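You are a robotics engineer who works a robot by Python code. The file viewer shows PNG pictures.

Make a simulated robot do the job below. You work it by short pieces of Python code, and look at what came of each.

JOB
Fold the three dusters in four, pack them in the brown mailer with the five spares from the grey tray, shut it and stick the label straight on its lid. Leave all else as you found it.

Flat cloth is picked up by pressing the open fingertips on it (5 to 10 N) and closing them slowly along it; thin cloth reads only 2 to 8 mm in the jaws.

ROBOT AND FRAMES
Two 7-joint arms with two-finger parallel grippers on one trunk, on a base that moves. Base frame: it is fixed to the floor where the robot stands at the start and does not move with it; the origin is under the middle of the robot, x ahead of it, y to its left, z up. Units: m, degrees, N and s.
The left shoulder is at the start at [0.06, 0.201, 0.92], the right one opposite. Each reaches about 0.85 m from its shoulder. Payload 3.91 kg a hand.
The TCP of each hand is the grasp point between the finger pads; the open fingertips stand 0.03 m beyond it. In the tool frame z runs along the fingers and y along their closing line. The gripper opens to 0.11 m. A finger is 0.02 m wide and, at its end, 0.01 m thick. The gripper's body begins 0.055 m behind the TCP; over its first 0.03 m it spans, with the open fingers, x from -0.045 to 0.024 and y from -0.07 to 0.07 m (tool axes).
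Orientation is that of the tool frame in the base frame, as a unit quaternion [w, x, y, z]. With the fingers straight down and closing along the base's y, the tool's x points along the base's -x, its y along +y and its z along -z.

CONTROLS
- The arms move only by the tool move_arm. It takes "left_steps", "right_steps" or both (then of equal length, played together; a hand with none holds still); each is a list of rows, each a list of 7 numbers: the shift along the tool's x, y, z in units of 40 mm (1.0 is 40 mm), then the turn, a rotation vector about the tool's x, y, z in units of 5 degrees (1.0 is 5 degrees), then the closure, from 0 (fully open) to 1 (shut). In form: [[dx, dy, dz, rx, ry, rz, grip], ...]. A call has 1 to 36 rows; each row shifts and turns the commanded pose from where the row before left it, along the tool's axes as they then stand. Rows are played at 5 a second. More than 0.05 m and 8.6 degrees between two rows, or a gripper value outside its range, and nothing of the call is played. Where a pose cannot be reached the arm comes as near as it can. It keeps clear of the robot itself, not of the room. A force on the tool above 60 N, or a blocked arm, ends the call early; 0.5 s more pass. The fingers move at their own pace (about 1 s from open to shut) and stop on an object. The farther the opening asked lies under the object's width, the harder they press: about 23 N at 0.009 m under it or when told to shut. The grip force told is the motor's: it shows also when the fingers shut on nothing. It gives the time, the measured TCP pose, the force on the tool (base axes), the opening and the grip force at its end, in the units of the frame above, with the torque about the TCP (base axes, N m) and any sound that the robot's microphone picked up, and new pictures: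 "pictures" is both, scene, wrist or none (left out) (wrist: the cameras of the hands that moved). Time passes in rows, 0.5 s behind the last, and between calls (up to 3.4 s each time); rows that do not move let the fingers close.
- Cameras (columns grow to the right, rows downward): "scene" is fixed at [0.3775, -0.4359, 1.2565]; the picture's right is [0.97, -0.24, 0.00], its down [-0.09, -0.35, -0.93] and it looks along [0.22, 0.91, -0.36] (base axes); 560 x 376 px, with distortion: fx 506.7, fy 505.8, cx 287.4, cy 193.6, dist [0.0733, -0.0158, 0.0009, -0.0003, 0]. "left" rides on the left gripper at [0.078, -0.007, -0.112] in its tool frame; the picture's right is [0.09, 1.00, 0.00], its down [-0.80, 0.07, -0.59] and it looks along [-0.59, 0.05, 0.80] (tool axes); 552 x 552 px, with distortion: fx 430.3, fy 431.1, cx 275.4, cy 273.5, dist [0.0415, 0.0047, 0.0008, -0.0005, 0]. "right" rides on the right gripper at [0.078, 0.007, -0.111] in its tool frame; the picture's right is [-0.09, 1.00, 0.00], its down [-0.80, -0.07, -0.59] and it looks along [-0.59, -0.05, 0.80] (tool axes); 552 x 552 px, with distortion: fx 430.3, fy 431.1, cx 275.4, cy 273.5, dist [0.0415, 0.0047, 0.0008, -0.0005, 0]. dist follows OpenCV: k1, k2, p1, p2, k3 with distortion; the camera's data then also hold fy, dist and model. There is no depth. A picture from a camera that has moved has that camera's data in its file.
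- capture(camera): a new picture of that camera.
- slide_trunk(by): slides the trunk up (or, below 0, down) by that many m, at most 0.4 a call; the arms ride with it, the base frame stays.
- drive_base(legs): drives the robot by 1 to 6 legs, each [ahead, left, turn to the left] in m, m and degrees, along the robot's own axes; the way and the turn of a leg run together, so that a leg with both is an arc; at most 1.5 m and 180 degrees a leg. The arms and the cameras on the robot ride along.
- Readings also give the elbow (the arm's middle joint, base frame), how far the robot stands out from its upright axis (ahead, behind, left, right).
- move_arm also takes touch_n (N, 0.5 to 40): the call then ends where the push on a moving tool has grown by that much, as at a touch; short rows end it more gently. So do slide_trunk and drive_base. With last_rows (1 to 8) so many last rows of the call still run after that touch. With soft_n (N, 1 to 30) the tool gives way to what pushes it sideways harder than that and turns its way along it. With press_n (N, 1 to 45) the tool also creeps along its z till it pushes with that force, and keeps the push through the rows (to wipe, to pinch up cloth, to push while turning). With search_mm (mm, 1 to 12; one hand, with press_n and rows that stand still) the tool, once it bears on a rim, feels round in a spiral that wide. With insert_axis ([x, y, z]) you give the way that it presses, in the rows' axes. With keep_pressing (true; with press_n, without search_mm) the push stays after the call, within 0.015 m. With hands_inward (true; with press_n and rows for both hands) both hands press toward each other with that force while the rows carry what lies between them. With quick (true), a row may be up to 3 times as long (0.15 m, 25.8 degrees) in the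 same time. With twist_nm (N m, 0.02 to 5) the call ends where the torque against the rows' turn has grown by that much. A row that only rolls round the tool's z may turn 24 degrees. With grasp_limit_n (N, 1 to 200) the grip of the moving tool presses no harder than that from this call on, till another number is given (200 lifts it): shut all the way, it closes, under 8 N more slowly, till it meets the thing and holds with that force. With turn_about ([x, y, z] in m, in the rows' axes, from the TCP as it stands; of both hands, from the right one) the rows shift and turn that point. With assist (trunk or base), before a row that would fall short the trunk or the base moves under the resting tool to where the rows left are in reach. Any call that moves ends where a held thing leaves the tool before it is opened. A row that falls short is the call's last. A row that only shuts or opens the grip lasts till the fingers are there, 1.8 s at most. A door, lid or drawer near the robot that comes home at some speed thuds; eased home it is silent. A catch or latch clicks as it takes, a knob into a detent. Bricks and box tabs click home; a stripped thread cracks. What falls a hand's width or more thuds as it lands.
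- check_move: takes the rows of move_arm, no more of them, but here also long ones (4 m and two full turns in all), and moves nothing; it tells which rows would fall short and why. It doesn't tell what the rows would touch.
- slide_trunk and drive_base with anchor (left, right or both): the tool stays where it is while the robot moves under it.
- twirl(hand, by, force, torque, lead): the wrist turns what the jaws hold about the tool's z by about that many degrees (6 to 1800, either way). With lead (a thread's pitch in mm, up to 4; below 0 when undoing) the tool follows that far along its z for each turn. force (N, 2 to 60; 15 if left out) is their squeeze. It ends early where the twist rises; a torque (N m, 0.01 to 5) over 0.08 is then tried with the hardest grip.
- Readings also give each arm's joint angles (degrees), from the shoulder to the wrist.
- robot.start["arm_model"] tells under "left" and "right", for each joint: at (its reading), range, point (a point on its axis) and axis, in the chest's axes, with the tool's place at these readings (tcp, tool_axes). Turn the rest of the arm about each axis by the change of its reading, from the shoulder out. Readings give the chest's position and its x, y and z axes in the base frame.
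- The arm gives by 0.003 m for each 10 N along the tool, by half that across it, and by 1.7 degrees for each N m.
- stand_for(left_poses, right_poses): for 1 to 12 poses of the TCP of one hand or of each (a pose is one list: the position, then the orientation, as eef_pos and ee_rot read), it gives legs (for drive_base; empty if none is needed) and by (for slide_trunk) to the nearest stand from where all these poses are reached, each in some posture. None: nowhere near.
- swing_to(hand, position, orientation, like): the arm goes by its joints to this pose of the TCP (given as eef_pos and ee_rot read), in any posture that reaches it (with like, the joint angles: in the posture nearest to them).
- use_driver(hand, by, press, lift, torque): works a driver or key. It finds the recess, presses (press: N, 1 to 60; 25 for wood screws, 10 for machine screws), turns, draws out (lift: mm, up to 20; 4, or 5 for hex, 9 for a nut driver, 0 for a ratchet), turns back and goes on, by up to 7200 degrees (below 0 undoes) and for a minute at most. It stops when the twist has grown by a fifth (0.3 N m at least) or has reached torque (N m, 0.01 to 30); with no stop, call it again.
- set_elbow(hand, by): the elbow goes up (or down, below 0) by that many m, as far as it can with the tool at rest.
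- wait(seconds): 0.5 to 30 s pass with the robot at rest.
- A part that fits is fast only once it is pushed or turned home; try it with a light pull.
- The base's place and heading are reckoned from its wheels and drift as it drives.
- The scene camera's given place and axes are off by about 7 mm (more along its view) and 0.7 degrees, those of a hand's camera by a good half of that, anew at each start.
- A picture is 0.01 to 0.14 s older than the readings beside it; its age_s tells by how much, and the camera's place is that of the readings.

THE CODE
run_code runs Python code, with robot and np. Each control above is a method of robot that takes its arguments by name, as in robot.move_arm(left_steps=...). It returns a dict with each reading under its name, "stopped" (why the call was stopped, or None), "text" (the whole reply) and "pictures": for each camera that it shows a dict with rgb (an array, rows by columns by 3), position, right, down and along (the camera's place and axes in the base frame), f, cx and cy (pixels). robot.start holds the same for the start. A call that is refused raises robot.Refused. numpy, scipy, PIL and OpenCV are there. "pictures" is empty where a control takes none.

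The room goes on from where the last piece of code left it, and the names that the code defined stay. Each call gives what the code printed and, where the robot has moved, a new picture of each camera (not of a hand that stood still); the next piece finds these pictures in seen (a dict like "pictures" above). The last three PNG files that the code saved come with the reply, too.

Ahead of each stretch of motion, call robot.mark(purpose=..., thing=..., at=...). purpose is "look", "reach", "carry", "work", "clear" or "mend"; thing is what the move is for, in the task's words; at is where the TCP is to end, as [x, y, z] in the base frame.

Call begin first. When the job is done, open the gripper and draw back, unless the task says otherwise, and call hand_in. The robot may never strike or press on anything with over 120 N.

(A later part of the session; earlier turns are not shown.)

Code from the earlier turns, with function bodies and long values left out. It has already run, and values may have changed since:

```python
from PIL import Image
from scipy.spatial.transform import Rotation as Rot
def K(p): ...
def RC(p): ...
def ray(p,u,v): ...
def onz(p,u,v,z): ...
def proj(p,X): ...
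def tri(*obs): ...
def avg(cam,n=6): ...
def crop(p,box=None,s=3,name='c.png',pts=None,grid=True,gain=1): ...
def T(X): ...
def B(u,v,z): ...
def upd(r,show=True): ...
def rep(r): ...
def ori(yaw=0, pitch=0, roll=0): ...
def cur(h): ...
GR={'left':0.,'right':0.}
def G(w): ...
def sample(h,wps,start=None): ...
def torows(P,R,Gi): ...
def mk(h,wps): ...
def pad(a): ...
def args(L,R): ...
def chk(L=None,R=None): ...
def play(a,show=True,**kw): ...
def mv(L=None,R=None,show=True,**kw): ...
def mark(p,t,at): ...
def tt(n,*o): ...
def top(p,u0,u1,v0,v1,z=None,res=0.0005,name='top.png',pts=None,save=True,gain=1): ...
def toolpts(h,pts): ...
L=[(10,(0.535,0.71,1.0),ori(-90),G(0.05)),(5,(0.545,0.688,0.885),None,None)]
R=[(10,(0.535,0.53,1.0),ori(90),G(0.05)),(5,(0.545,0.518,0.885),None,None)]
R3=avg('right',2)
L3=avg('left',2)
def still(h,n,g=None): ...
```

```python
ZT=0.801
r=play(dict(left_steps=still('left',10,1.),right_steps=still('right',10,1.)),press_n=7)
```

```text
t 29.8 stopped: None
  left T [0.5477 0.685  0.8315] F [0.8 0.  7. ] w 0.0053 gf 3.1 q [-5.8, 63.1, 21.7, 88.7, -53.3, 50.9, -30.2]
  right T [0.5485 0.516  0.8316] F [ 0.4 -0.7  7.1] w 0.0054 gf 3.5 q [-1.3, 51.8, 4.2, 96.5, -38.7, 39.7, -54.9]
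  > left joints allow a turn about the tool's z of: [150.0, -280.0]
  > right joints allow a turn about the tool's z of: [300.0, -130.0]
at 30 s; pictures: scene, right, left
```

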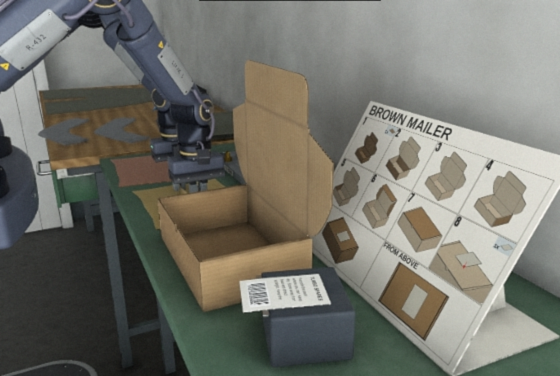

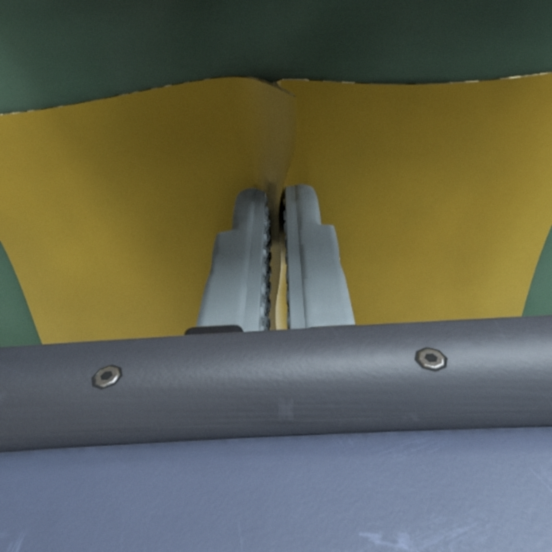

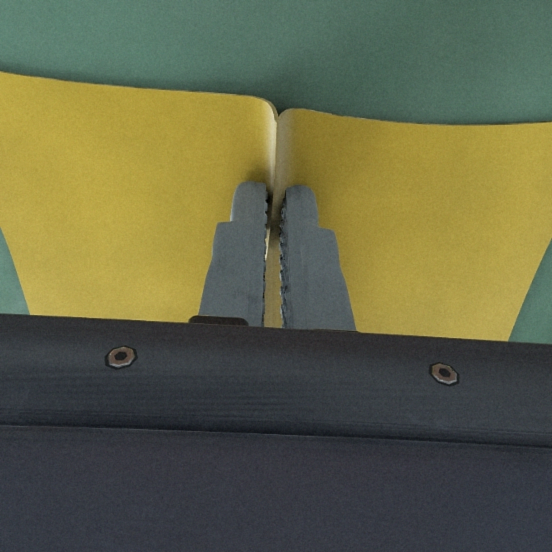

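```python
r=mv([(2,(0.547,0.686,0.842),None,None),(7,(0.55,0.686,0.955),None,None)],[(2,(0.547,0.516,0.842),None,None),(7,(0.55,0.516,0.955),None,None)])
S=avg('scene',4);crop(S,(100,100,270,250),7,'a.png')
```

```text
t 32.1 stopped: None
  left T [0.5498 0.687  0.9525] F [ 0.1 -0.1 -0.3] w 0.0023 gf 22.5 q [-6.7, 50.5, 28.0, 87.2, -43.8, 64.4, -36.4]
  right T [0.5487 0.5155 0.953 ] F [-0.1  0.3 -0.2] w 0.0022 gf 23.0 q [-2.8, 37.6, 9.8, 95.3, -31.8, 56.0, -59.9]
  > left joints allow a turn about the tool's z of: [150.0, -280.0]
  > right joints allow a turn about the tool's z of: [300.0, -130.0]
at 34 s; pictures: scene, right, left, a.png
```

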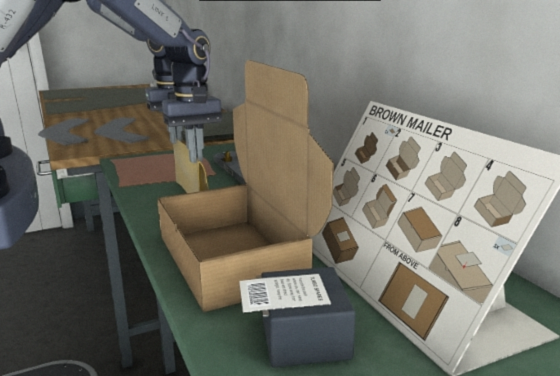

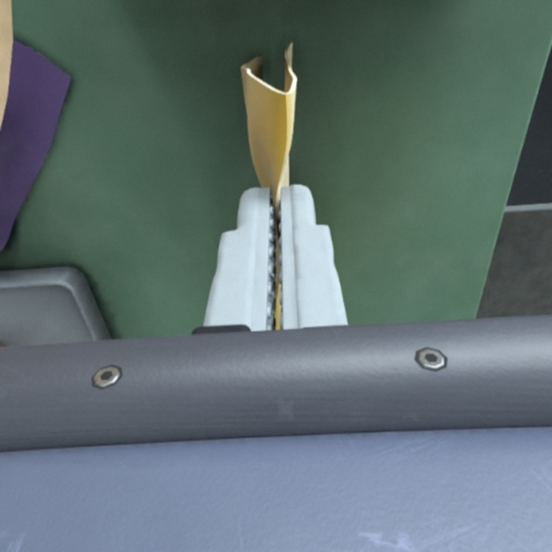

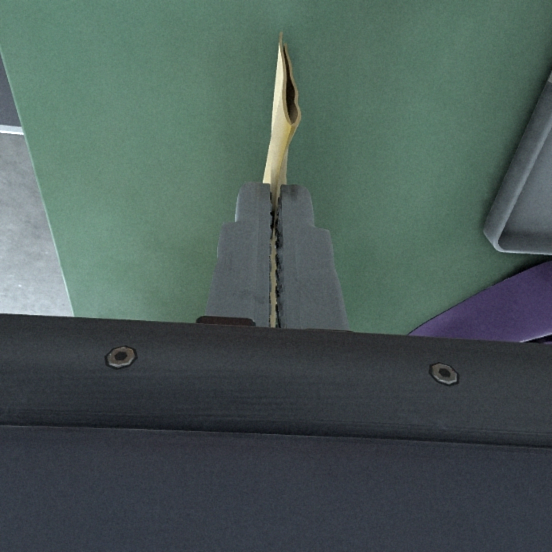

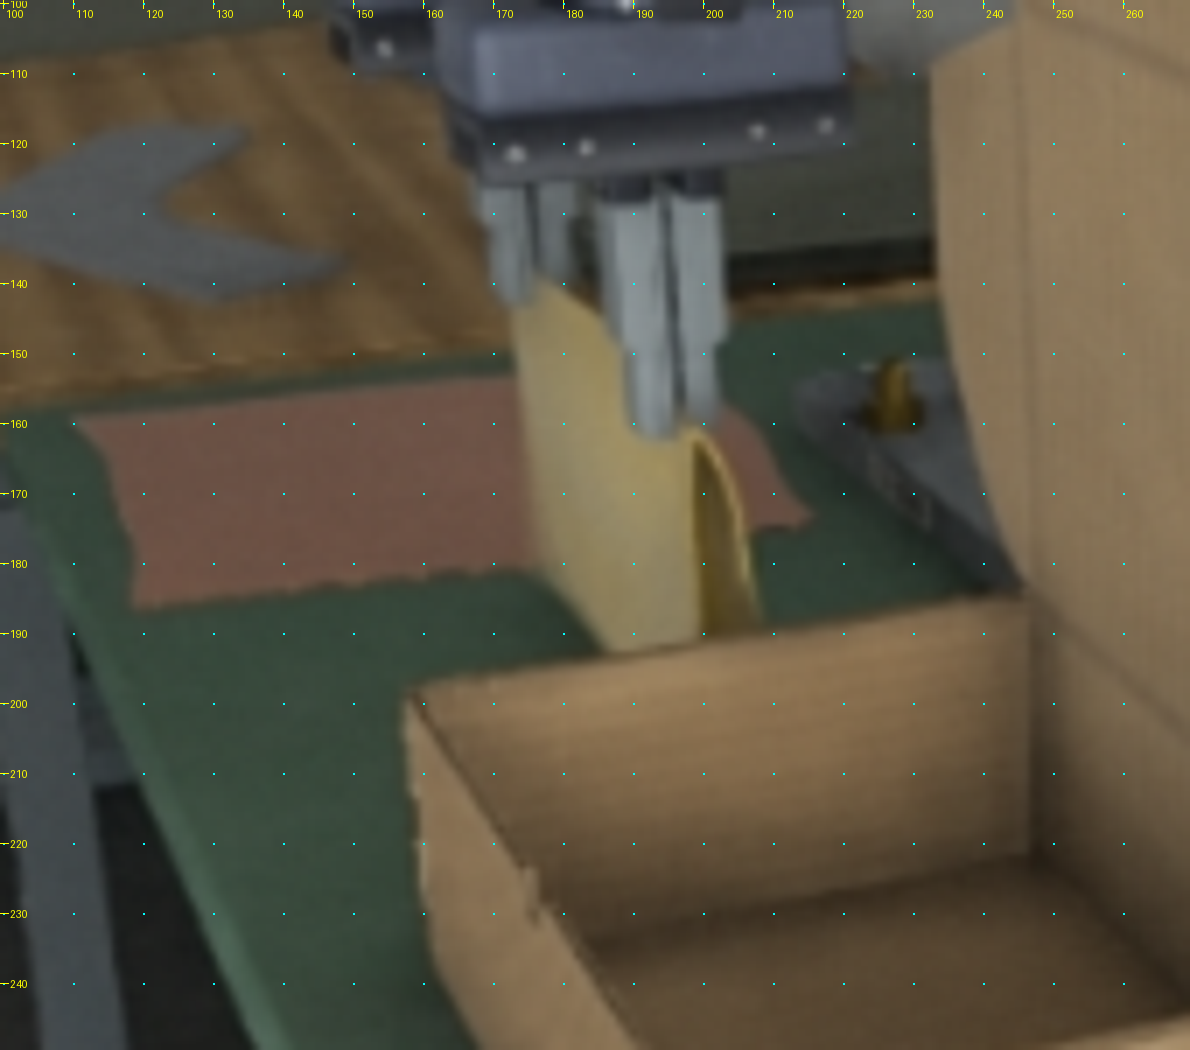

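```python
def wrot(axis,deg): return Rot.from_rotvec(np.array(axis,float)/np.linalg.norm(axis)*deg,degrees=True).as_matrix()
def tipw(n,tip,R,g=None): return (n,np.array(tip,float)-0.03*R[:,2],R,g)
def lay(v,yaw):
    return [tipw(n,(u,v,z),wrot((0,1,0),-t)@ori(yaw)) for n,u,z,t in ((2,.551,.917,6),(2,.525,.906,12),(3,.488,.882,20),(3,.455,.848,29),(3,.428,.816,35))]
L=lay(0.687,-90);R=lay(0.516,90);chk(L,R)
mark('work','yellow duster',R[-1][1])
r=mv(L,R)
```

```text
left_steps 13 max step 0.0188 3.05
right_steps 13 max step 0.0192 3.05
every row is in reach
t 37.5 stopped: None
  left T [0.4116 0.6884 0.8389] F [ 0.3 -1.   0.1] w 0.0022 gf 23.1 q [-30.3, 59.8, 10.3, 132.6, -122.7, 53.7, 65.8]
  right T [0.4115 0.5165 0.8394] F [-0.2  1.   0. ] w 0.0022 gf 23.3 q [-3.8, 50.3, 2.4, 145.6, -154.5, 54.7, 65.8]
  > left joints allow a turn about the tool's z of: [300.0, -160.0]
  > right joints allow a turn about the tool's z of: [200.0, -260.0]
at 38 s; pictures: scene, right, left
```

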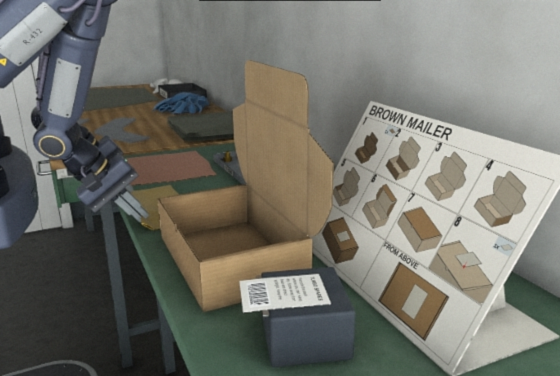

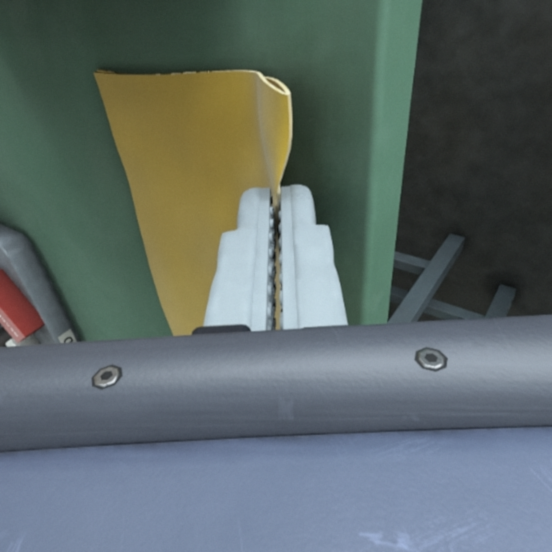

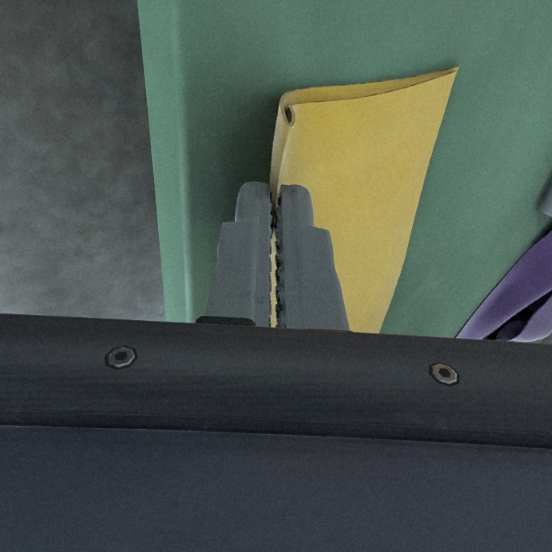

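```python
def back(h,d): p,R=cur(h);return p-d*R[:,2]
L=[(2,None,None,G(0.018)),(3,back('left',0.035),None,G(0.02)),(6,(0.47,0.72,0.95),ori(-90),None),(8,(0.55,0.92,0.98),ori(-90),G(0.05))]
R=[(2,None,None,G(0.018)),(3,back('right',0.035),None,G(0.02)),(6,(0.46,0.55,0.96),ori(65),None),(8,(0.475,0.60,0.94),ori(0),G(0.06))]
chk(L,R)
mark('clear','yellow duster',(0.475,0.60,0.94))
r=mv(L,R)
R4=avg('right',2);L4=avg('left',2)
top(R4,0.38,0.70,0.42,0.80,name='a.png');top(L4,0.38,0.74,0.5,1.06,name='b.png')
```

```text
left_steps 19 max step 0.0364 5.85
right_steps 19 max step 0.026400000000000003 8.149999999999999
every row is in reach
t 43.1 stopped: None
  left T [0.5493 0.9186 0.9812] F [ 0.3 -0.1 -0.1] w 0.0502 gf 0.1 q [19.1, 31.9, 25.2, 94.7, -38.2, 63.0, -66.5]
  right T [0.4749 0.601  0.9397] F [0.  0.2 0. ] w 0.0601 gf 0.1 q [-27.0, 37.0, -5.5, 107.8, -22.2, 45.3, 38.9]
  > left joints allow a turn about the tool's z of: [120.0, -310.0]
  > right joints allow a turn about the tool's z of: [200.0, -240.0]
at 43 s; pictures: scene, right, left, a.png, b.png
```

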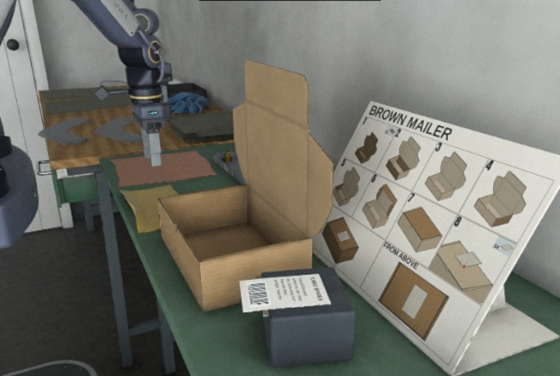

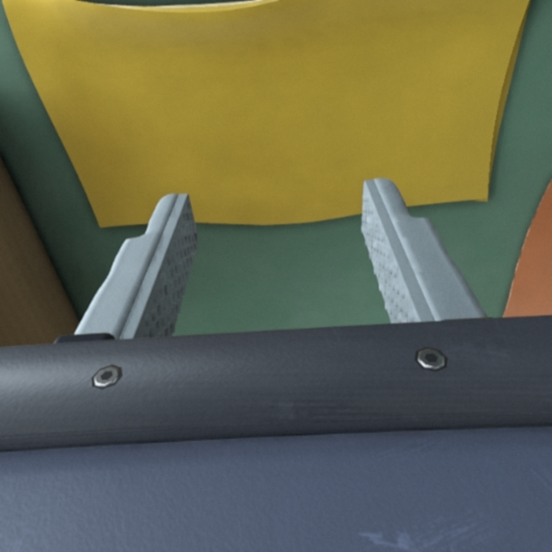

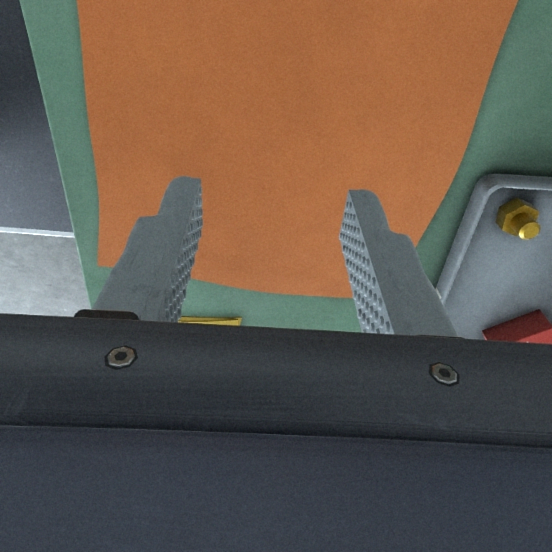

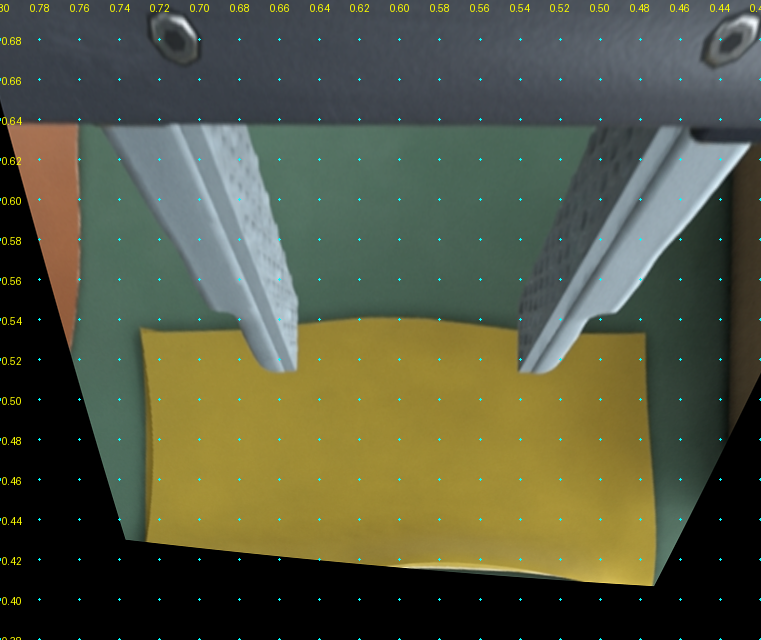

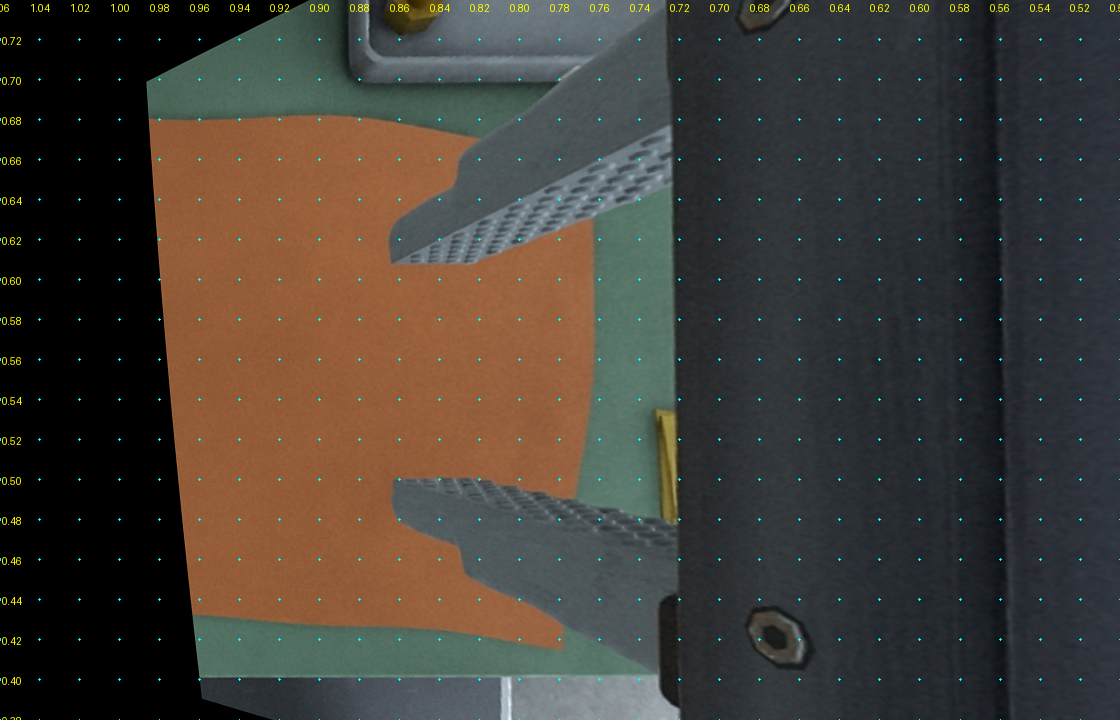

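```python
def closing(h,n=12):
    rows=still(h,n,1.)
    for k,r_ in enumerate(rows): r_[0]=0.002*(-1)**k
    return rows+[[0,0,0,0,0,0,1.]]
mark('reach','yellow duster',(0.476,0.601,0.833))
r=mv(None,[(6,(0.476,0.601,0.842),ori(0),G(0.055))])
mark('work','yellow duster',(0.476,0.601,0.833))
r=play(dict(right_steps=still('right',5)),press_n=8)
r=play(dict(right_steps=closing('right')),press_n=8)
```

```text
t 44.9 stopped: None
  left T [0.5492 0.919  0.9812] F [ 0.3  0.  -0.1] w 0.0502 gf 0.1 q [19.1, 31.8, 25.2, 94.7, -38.2, 63.0, -66.6]
  right T [0.476  0.6015 0.8419] F [-0.2  0.1 -0.1] w 0.0541 gf 0.2 q [-24.8, 50.8, -8.8, 108.5, -25.1, 30.0, 41.1]
  > right joints allow a turn about the tool's z of: [200.0, -240.0]
t 46.1 stopped: None
  left T [0.5489 0.919  0.9814] F [ 0.3 -0.1  0. ] w 0.0502 gf 0.0 q [19.1, 31.8, 25.2, 94.7, -38.2, 63.0, -66.6]
  right T [0.4761 0.6014 0.8321] F [-0.8 -1.4  7.7] w 0.054 gf 0.1 q [-24.4, 52.4, -9.1, 108.2, -25.3, 28.5, 41.2]
  > right joints allow a turn about the tool's z of: [200.0, -250.0]
t 51.3 stopped: None
  left T [0.5493 0.9191 0.9811] F [0.2 0.1 0. ] w 0.0502 gf 0.1 q [19.1, 31.9, 25.2, 94.7, -38.2, 63.0, -66.6]
  right T [0.4763 0.6015 0.8322] F [0.2 0.1 7.1] w 0.0113 gf 21.7 q [-24.6, 52.3, -9.2, 108.5, -25.5, 28.0, 41.1]
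  > right joints allow a turn about the tool's z of: [200.0, -250.0]
at 51 s; pictures: scene, right
```

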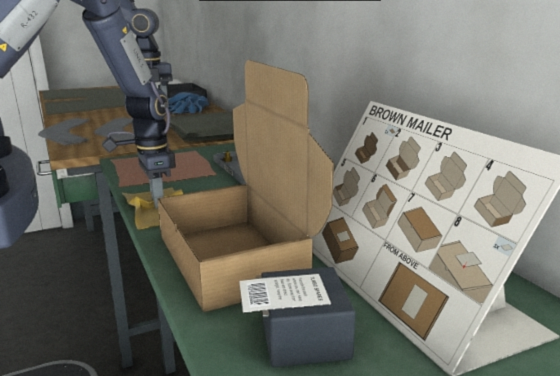

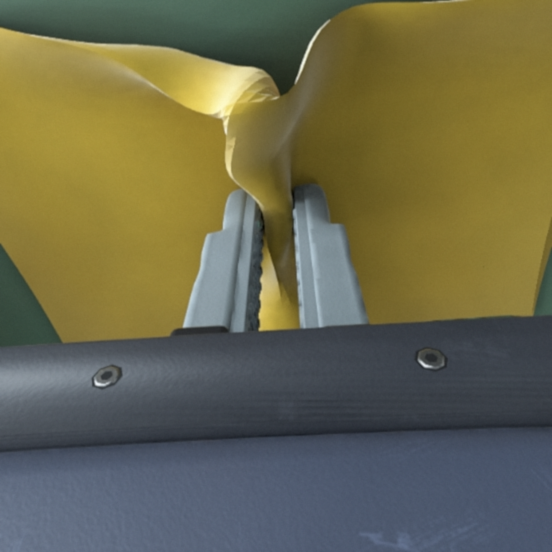

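```python
mark('carry','yellow duster',(0.535,0.30,0.85))
r=mv(None,[(2,(0.476,0.601,0.845),None,None),(8,(0.485,0.601,0.99),None,None)])
S=avg('scene',4);crop(S,(100,100,270,250),7,'a.png')
```

```text
t 53.8 stopped: None
  left T [0.5493 0.9189 0.9812] F [ 0.3  0.  -0.1] w 0.0502 gf 0.0 q [19.1, 31.9, 25.2, 94.7, -38.2, 63.0, -66.6]
  right T [0.4859 0.6006 0.9868] F [ 0.1  0.1 -0.3] w 0.0109 gf 21.3 q [-27.6, 32.6, -4.7, 103.4, -19.8, 53.7, 35.8]
  > right joints allow a turn about the tool's z of: [200.0, -240.0]
at 55 s; pictures: scene, right, a.png
```

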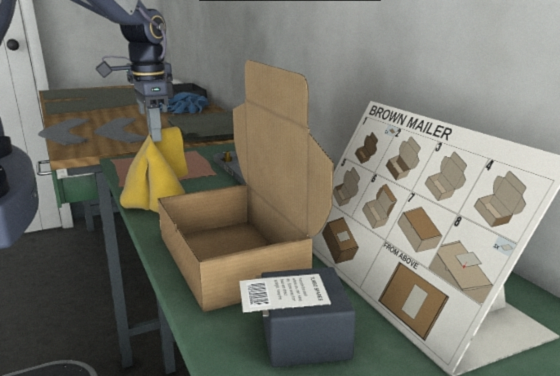

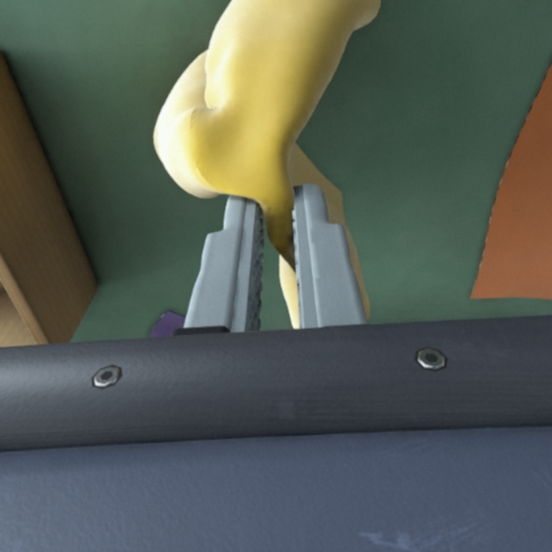

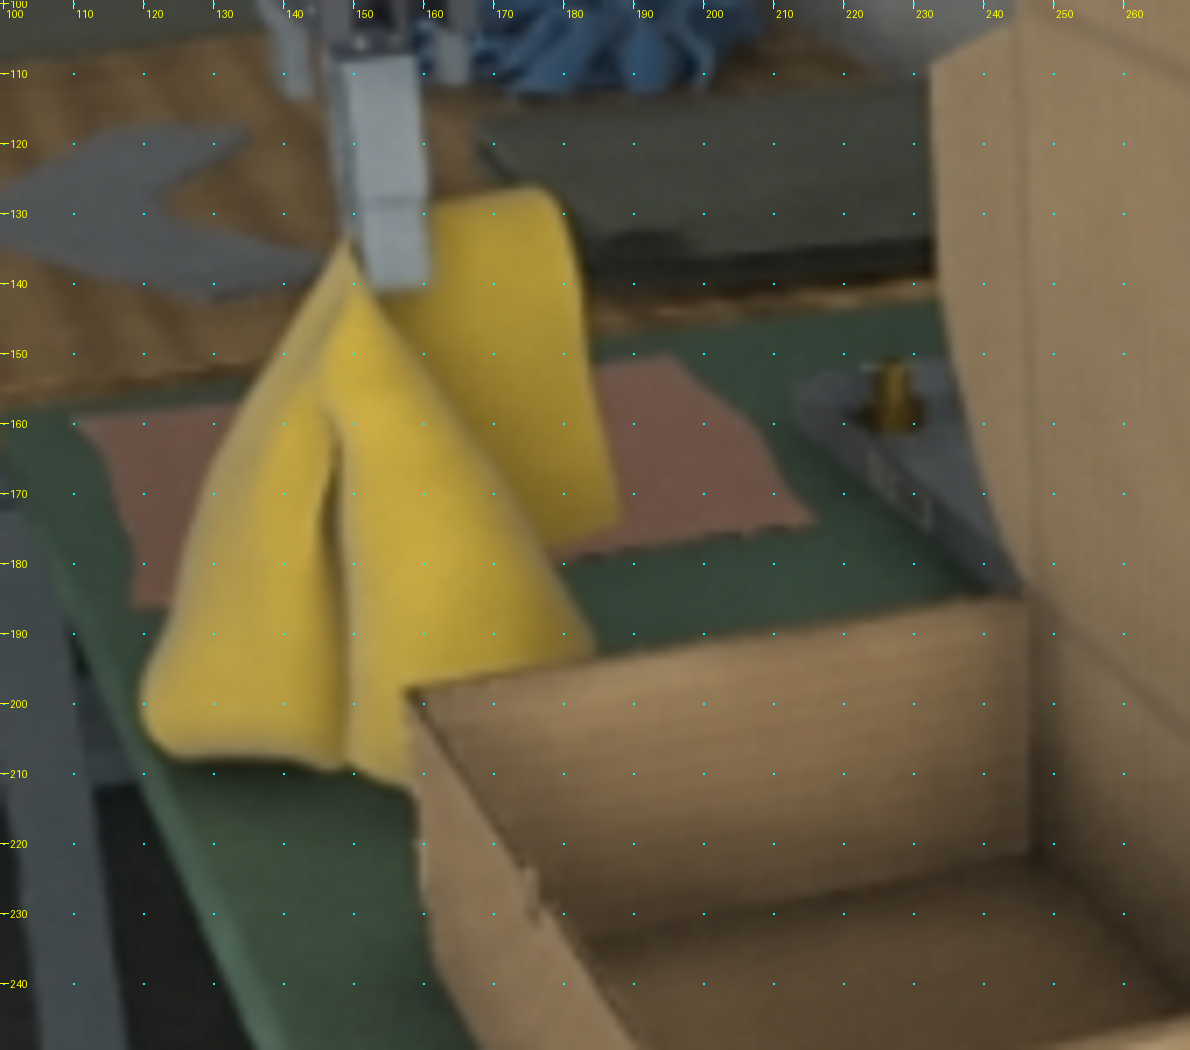

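```python
import glob
print(sorted(glob.glob('**/*',recursive=True))[-60:])
R5=avg('right',3);S5=avg('scene',10)
crop(R5,(100,0,450,345),3.5,'a.png');crop(S5,(105,110,205,225),11,'b.png',gain=1.3)
for u,v in((120,200),(125,207),(148,209),(158,212),(184,192),(187,175),(177,127),(149,134)):
    o,d=ray(S5,u,v);o=T(o);d=T(d);print((u,v),[ (o+d*(vv-o[1])/d[1]).round(3) for vv in(0.56,0.60,0.64)])
```

```text
['pics/053_right.png', 'pics/053_scene.json', 'pics/053_scene.png', 'pics/055_scene.json', 'pics/055_scene.png', 'pics/056_scene.json', 'pics/056_scene.png', 'pics/057_scene.json', 'pics/057_scene.png', 'pics/058_scene.json', 'pics/058_scene.png', 'pics/059_left.json', 'pics/059_left.png', 'pics/059_right.json', 'pics/059_right.png', 'pics/059_scene.json', 'pics/059_scene.png', 'pics/062_left.json', 'pics/062_left.png', 'pics/062_right.json', 'pics/062_right.png', 'pics/062_scene.json', 'pics/062_scene.png', 'pics/065_right.json', 'pics/065_right.png', 'pics/066_right.json', 'pics/066_right.png', 'pics/067_left.json', 'pics/067_left.png', 'pics/068_left.json', 'pics/068_left.png', 'pics/069_left.json', 'pics/069_left.png', 'pics/069_right.json', 'pics/069_right.png', 'pics/069_scene.json', 'pics/069_scene.png', 'pics/073_left.json', 'pics/073_left.png', 'pics/073_right.json', 'pics/073_right.png', 'pics/073_scene.json', 'pics/073_scene.png', 'pics/075_scene.json', 'pics/075_scene.png', 'pics/076_scene.json', 'pics/076_scene.png', 'pics/077_scene.json', 'pics/077_scene.png', 'pics/078_scene.json', 'pics/078_scene.png', 'pics/079_left.json', 'pics/079_left.png', 'pics/079_right.json', 'pics/079_right.png', 'pics/079_scene.json', 'pics/079_scene.png', 'printed.txt', 's.png', 's2.png']
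(120, 200) [array([0.396, 0.56 , 0.85 ]), array([0.401, 0.6  , 0.835]), array([0.405, 0.64 , 0.82 ])]
(125, 207) [array([0.404, 0.56 , 0.833]), array([0.409, 0.6  , 0.817]), array([0.414, 0.64 , 0.801])]
(148, 209) [array([0.451, 0.56 , 0.819]), array([0.458, 0.6  , 0.803]), array([0.464, 0.64 , 0.786])]
(158, 212) [array([0.472, 0.56 , 0.808]), array([0.479, 0.6  , 0.791]), array([0.487, 0.64 , 0.774])]
(184, 192) [array([0.533, 0.56 , 0.846]), array([0.543, 0.6  , 0.83 ]), array([0.553, 0.64 , 0.815])]
(187, 175) [array([0.543, 0.56 , 0.885]), array([0.553, 0.6  , 0.871]), array([0.563, 0.64 , 0.857])]
(177, 127) [array([0.53 , 0.56 , 0.996]), array([0.539, 0.6  , 0.986]), array([0.549, 0.64 , 0.976])]
(149, 134) [array([0.47 , 0.56 , 0.987]), array([0.477, 0.6  , 0.977]), array([0.484, 0.64 , 0.967])]
at 55 s; pictures: a.png, b.png
```

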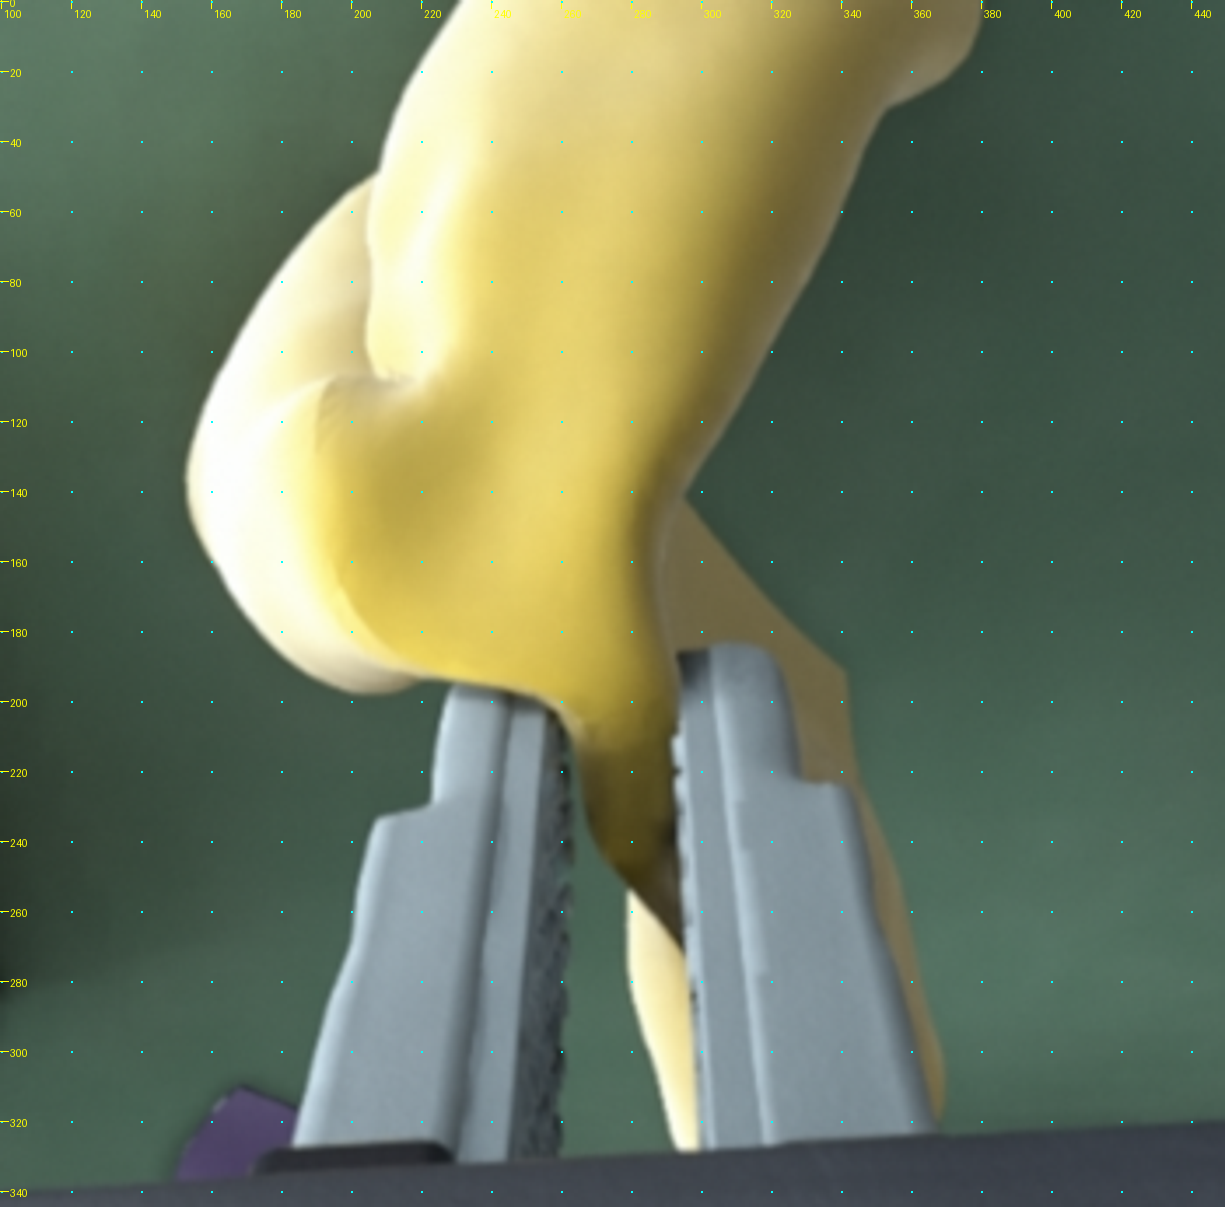

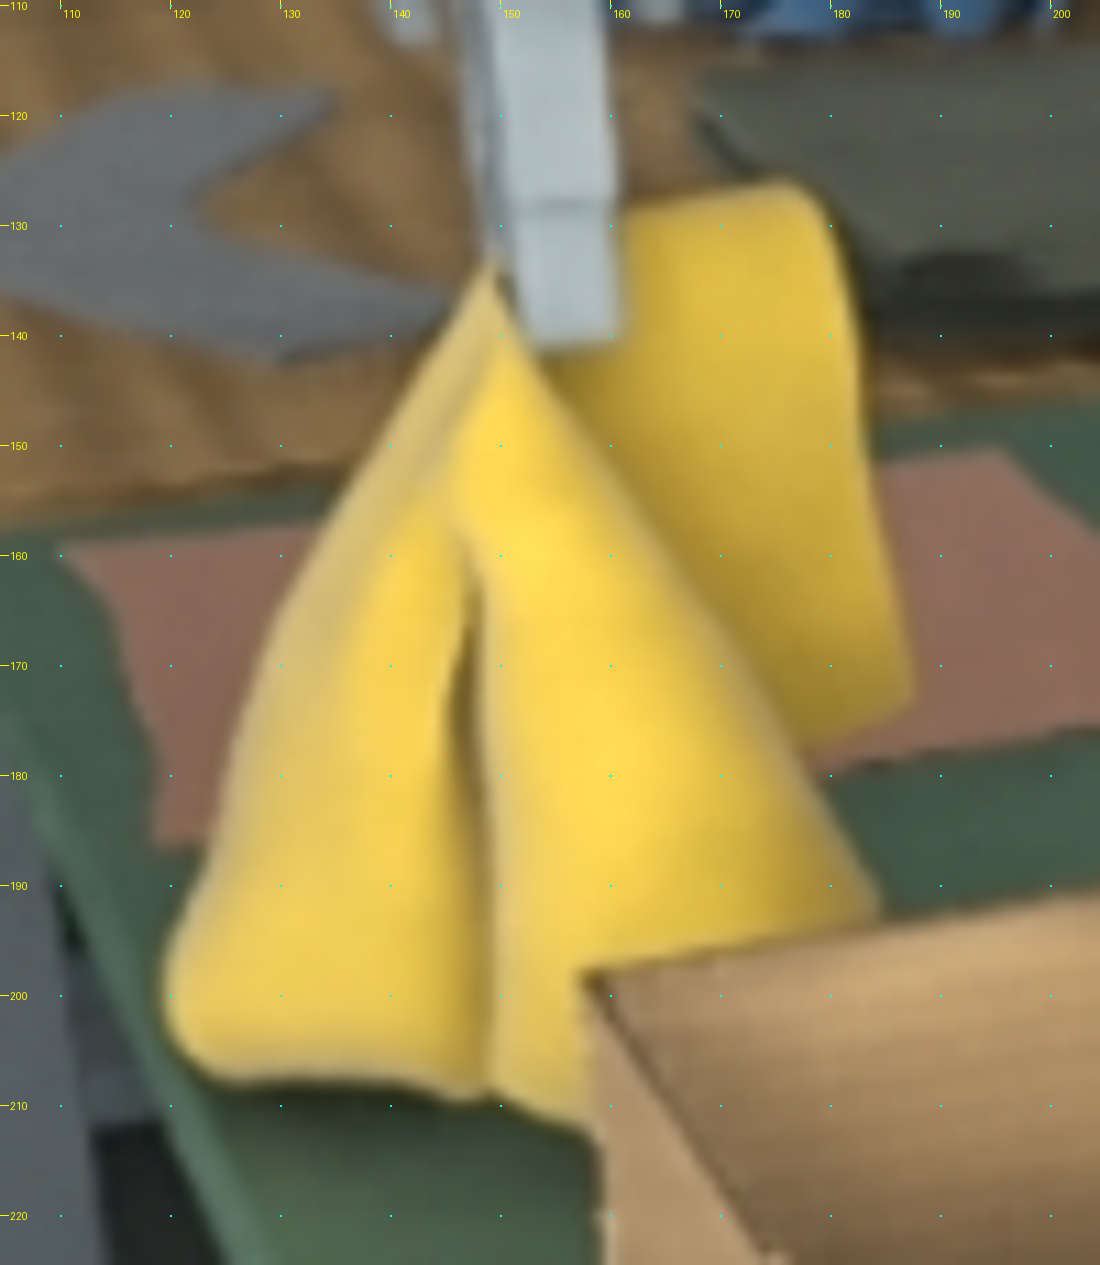

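```python
import json
def load(n):
    d=json.load(open('pics/%s.json'%n));d={k:(np.array(v) if isinstance(v,list) else v) for k,v in d.items()};d['rgb']=np.array(Image.open('pics/%s.png'%n).convert('RGB'));return d
print(open('pics/073_right.json').read())
p=load('073_right');crop(p,(0,0,552,350),2.8,'a.png',gain=1.5)
top(p,0.38,0.60,0.46,0.76,res=0.00025,name='b.png',gain=1.5)
crop(load('073_scene'),(110,170,210,240),12,'c.png')
```

```text
{"position": [0.2617, 0.6779, 0.9433], "right": [-0.1263, 0.992, 0.0043], "down": [0.7947, 0.0986, 0.599], "along": [0.5937, 0.079, -0.8008], "f": 430.3, "cx": 275.4, "cy": 273.5, "fy": 431.1, "dist": [0.0415, 0.0047, 0.0008, -0.0005, 0], "model": "radial", "age_s": 0.038}
at 55 s; pictures: a.png, b.png, c.png
```

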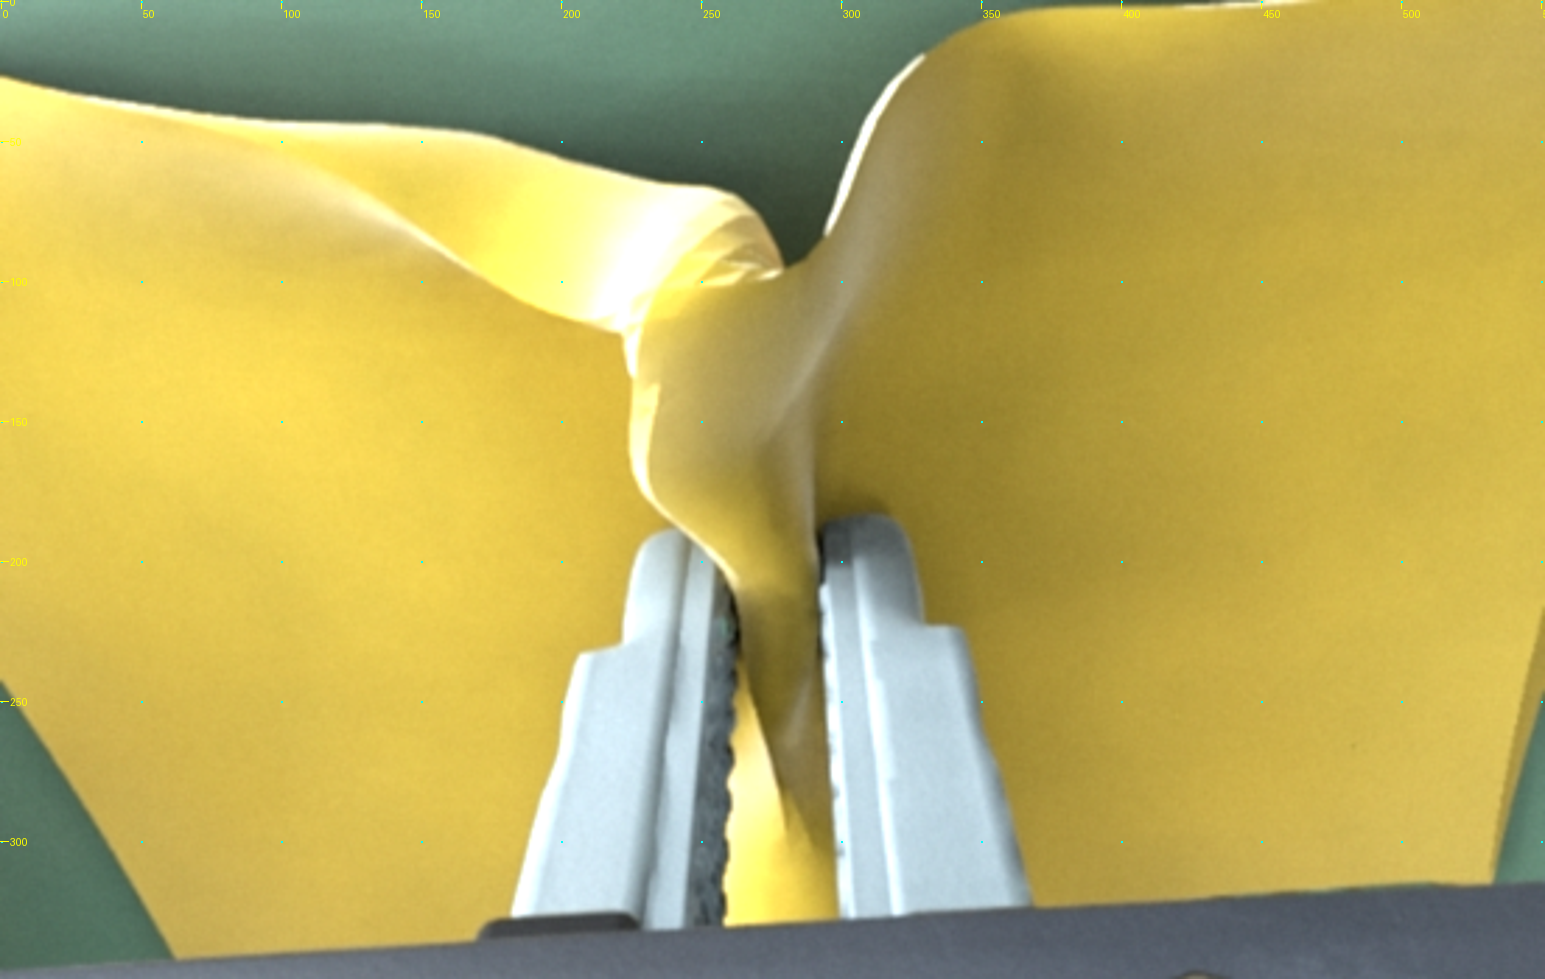

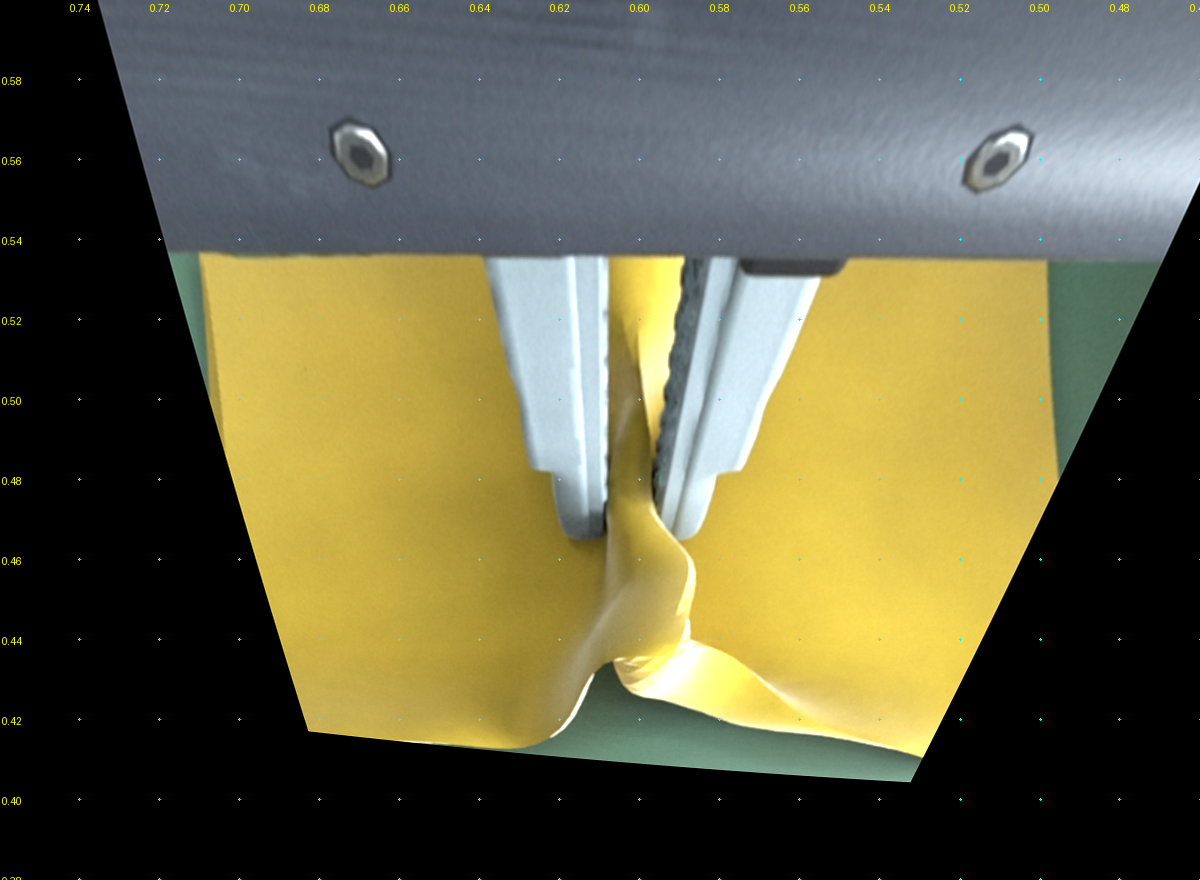

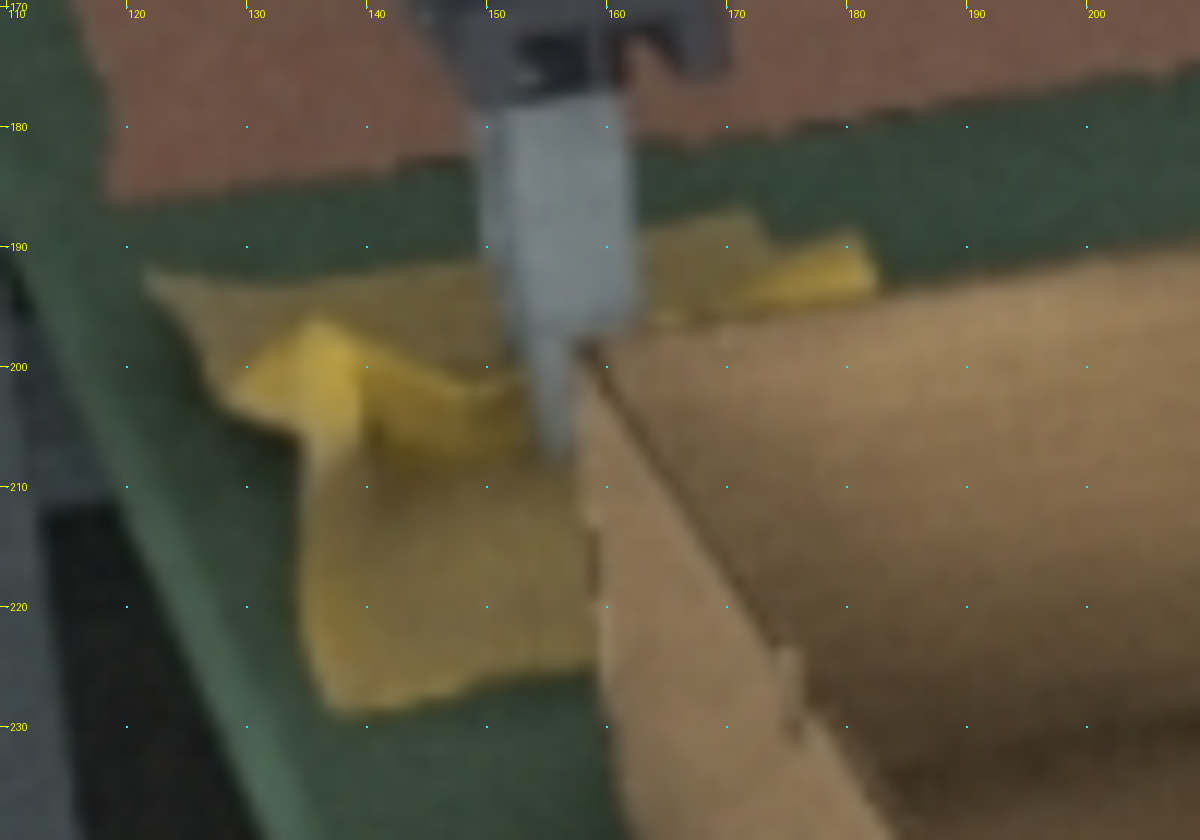

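```python
mark('mend','yellow duster',(0.47,0.601,1.08))
r=mv(None,[(6,(0.47,0.601,1.08),None,None)])
S6=avg('scene',8);crop(S6,(100,60,215,225),8,'a.png',gain=1.3)
```

```text
t 56.7 stopped: None
  left T [0.5493 0.9188 0.9812] F [0.3 0.  0. ] w 0.0502 gf 0.0 q [19.1, 31.9, 25.2, 94.6, -38.2, 63.0, -66.6]
  right T [0.47   0.6009 1.08  ] F [ 0.1 -0.  -0.2] w 0.0109 gf 21.1 q [-31.4, 23.1, -2.8, 98.3, -17.6, 69.1, 35.7]
  > right joints allow a turn about the tool's z of: [210.0, -250.0]
at 58 s; pictures: scene, right, a.png
```

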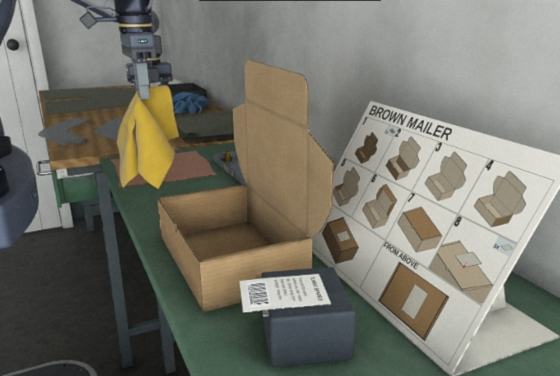

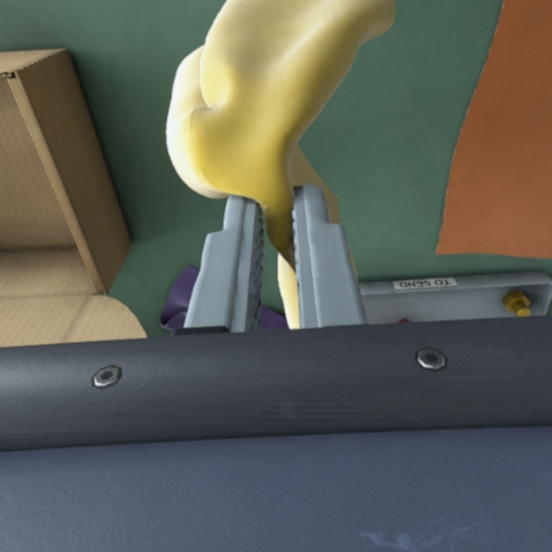

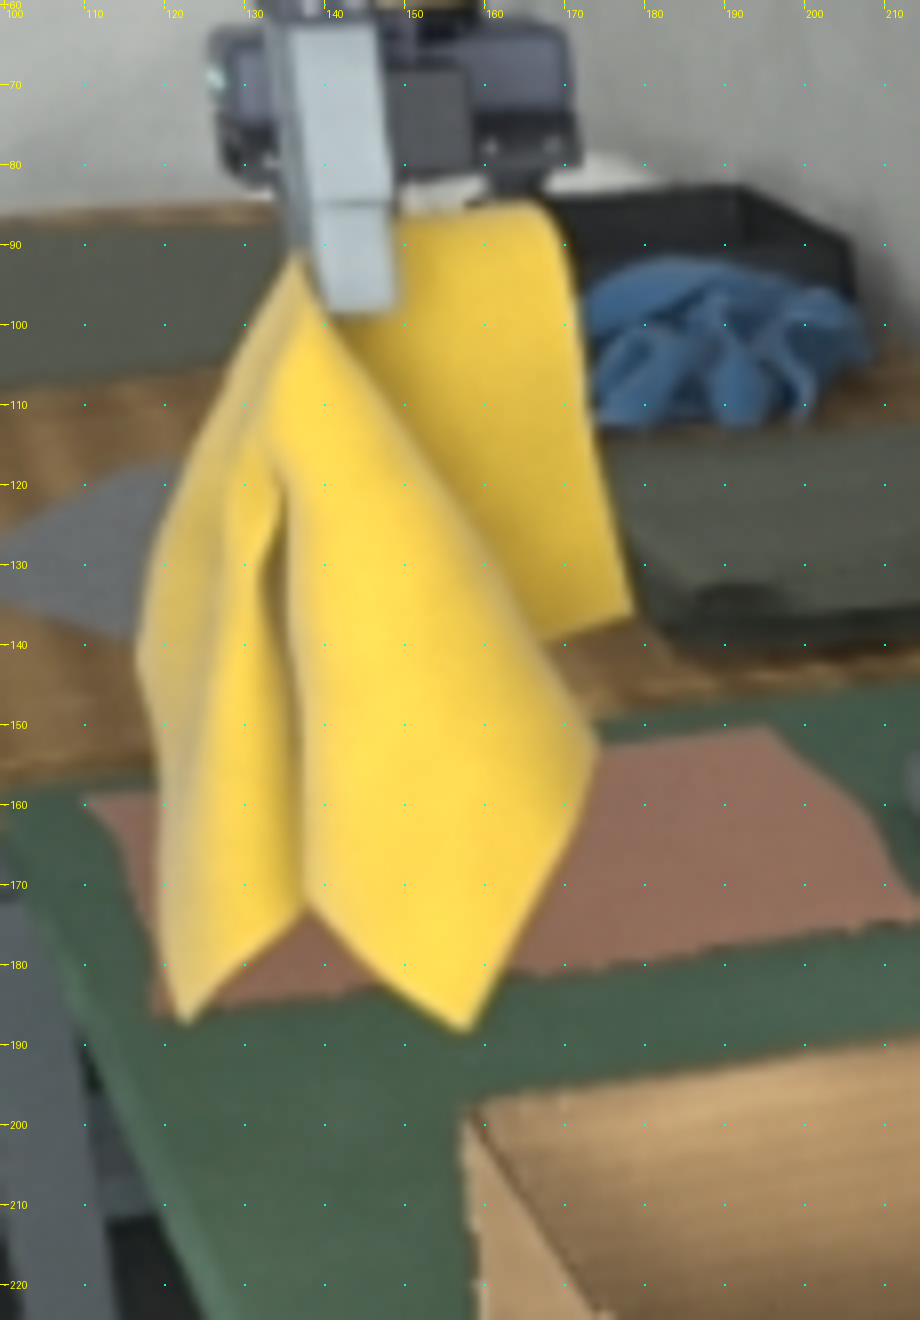

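```python
Ry=ori(-50)
R=[tipw(6,(0.405,0.615,1.005),Ry),tipw(3,(0.465,0.615,0.972),Ry),tipw(3,(0.53,0.615,0.92),Ry),tipw(3,(0.59,0.615,0.865),Ry),tipw(3,(0.635,0.615,0.822),Ry)]
chk(None,R)
mark('mend','yellow duster',R[-1][1])
r=mv(None,R)
S6=avg('scene',4);crop(S6,(100,130,260,240),8,'a.png',gain=1.3)
```

```text
right_steps 18 max step 0.028399999999999998 8.35
every row is in reach
t 62.0 stopped: None
  left T [0.5491 0.919  0.9813] F [ 0.2 -0.   0.1] w 0.0502 gf 0.1 q [19.2, 31.7, 25.3, 94.8, -38.1, 62.9, -66.6]
  right T [0.6342 0.6149 0.8515] F [-0.3 -0.1 -0.2] w 0.0108 gf 20.7 q [-20.0, 65.1, -10.4, 69.3, -12.4, 52.2, 72.8]
  > right joints allow a turn about the tool's z of: [130.0, -270.0]
at 62 s; pictures: scene, right, a.png
```

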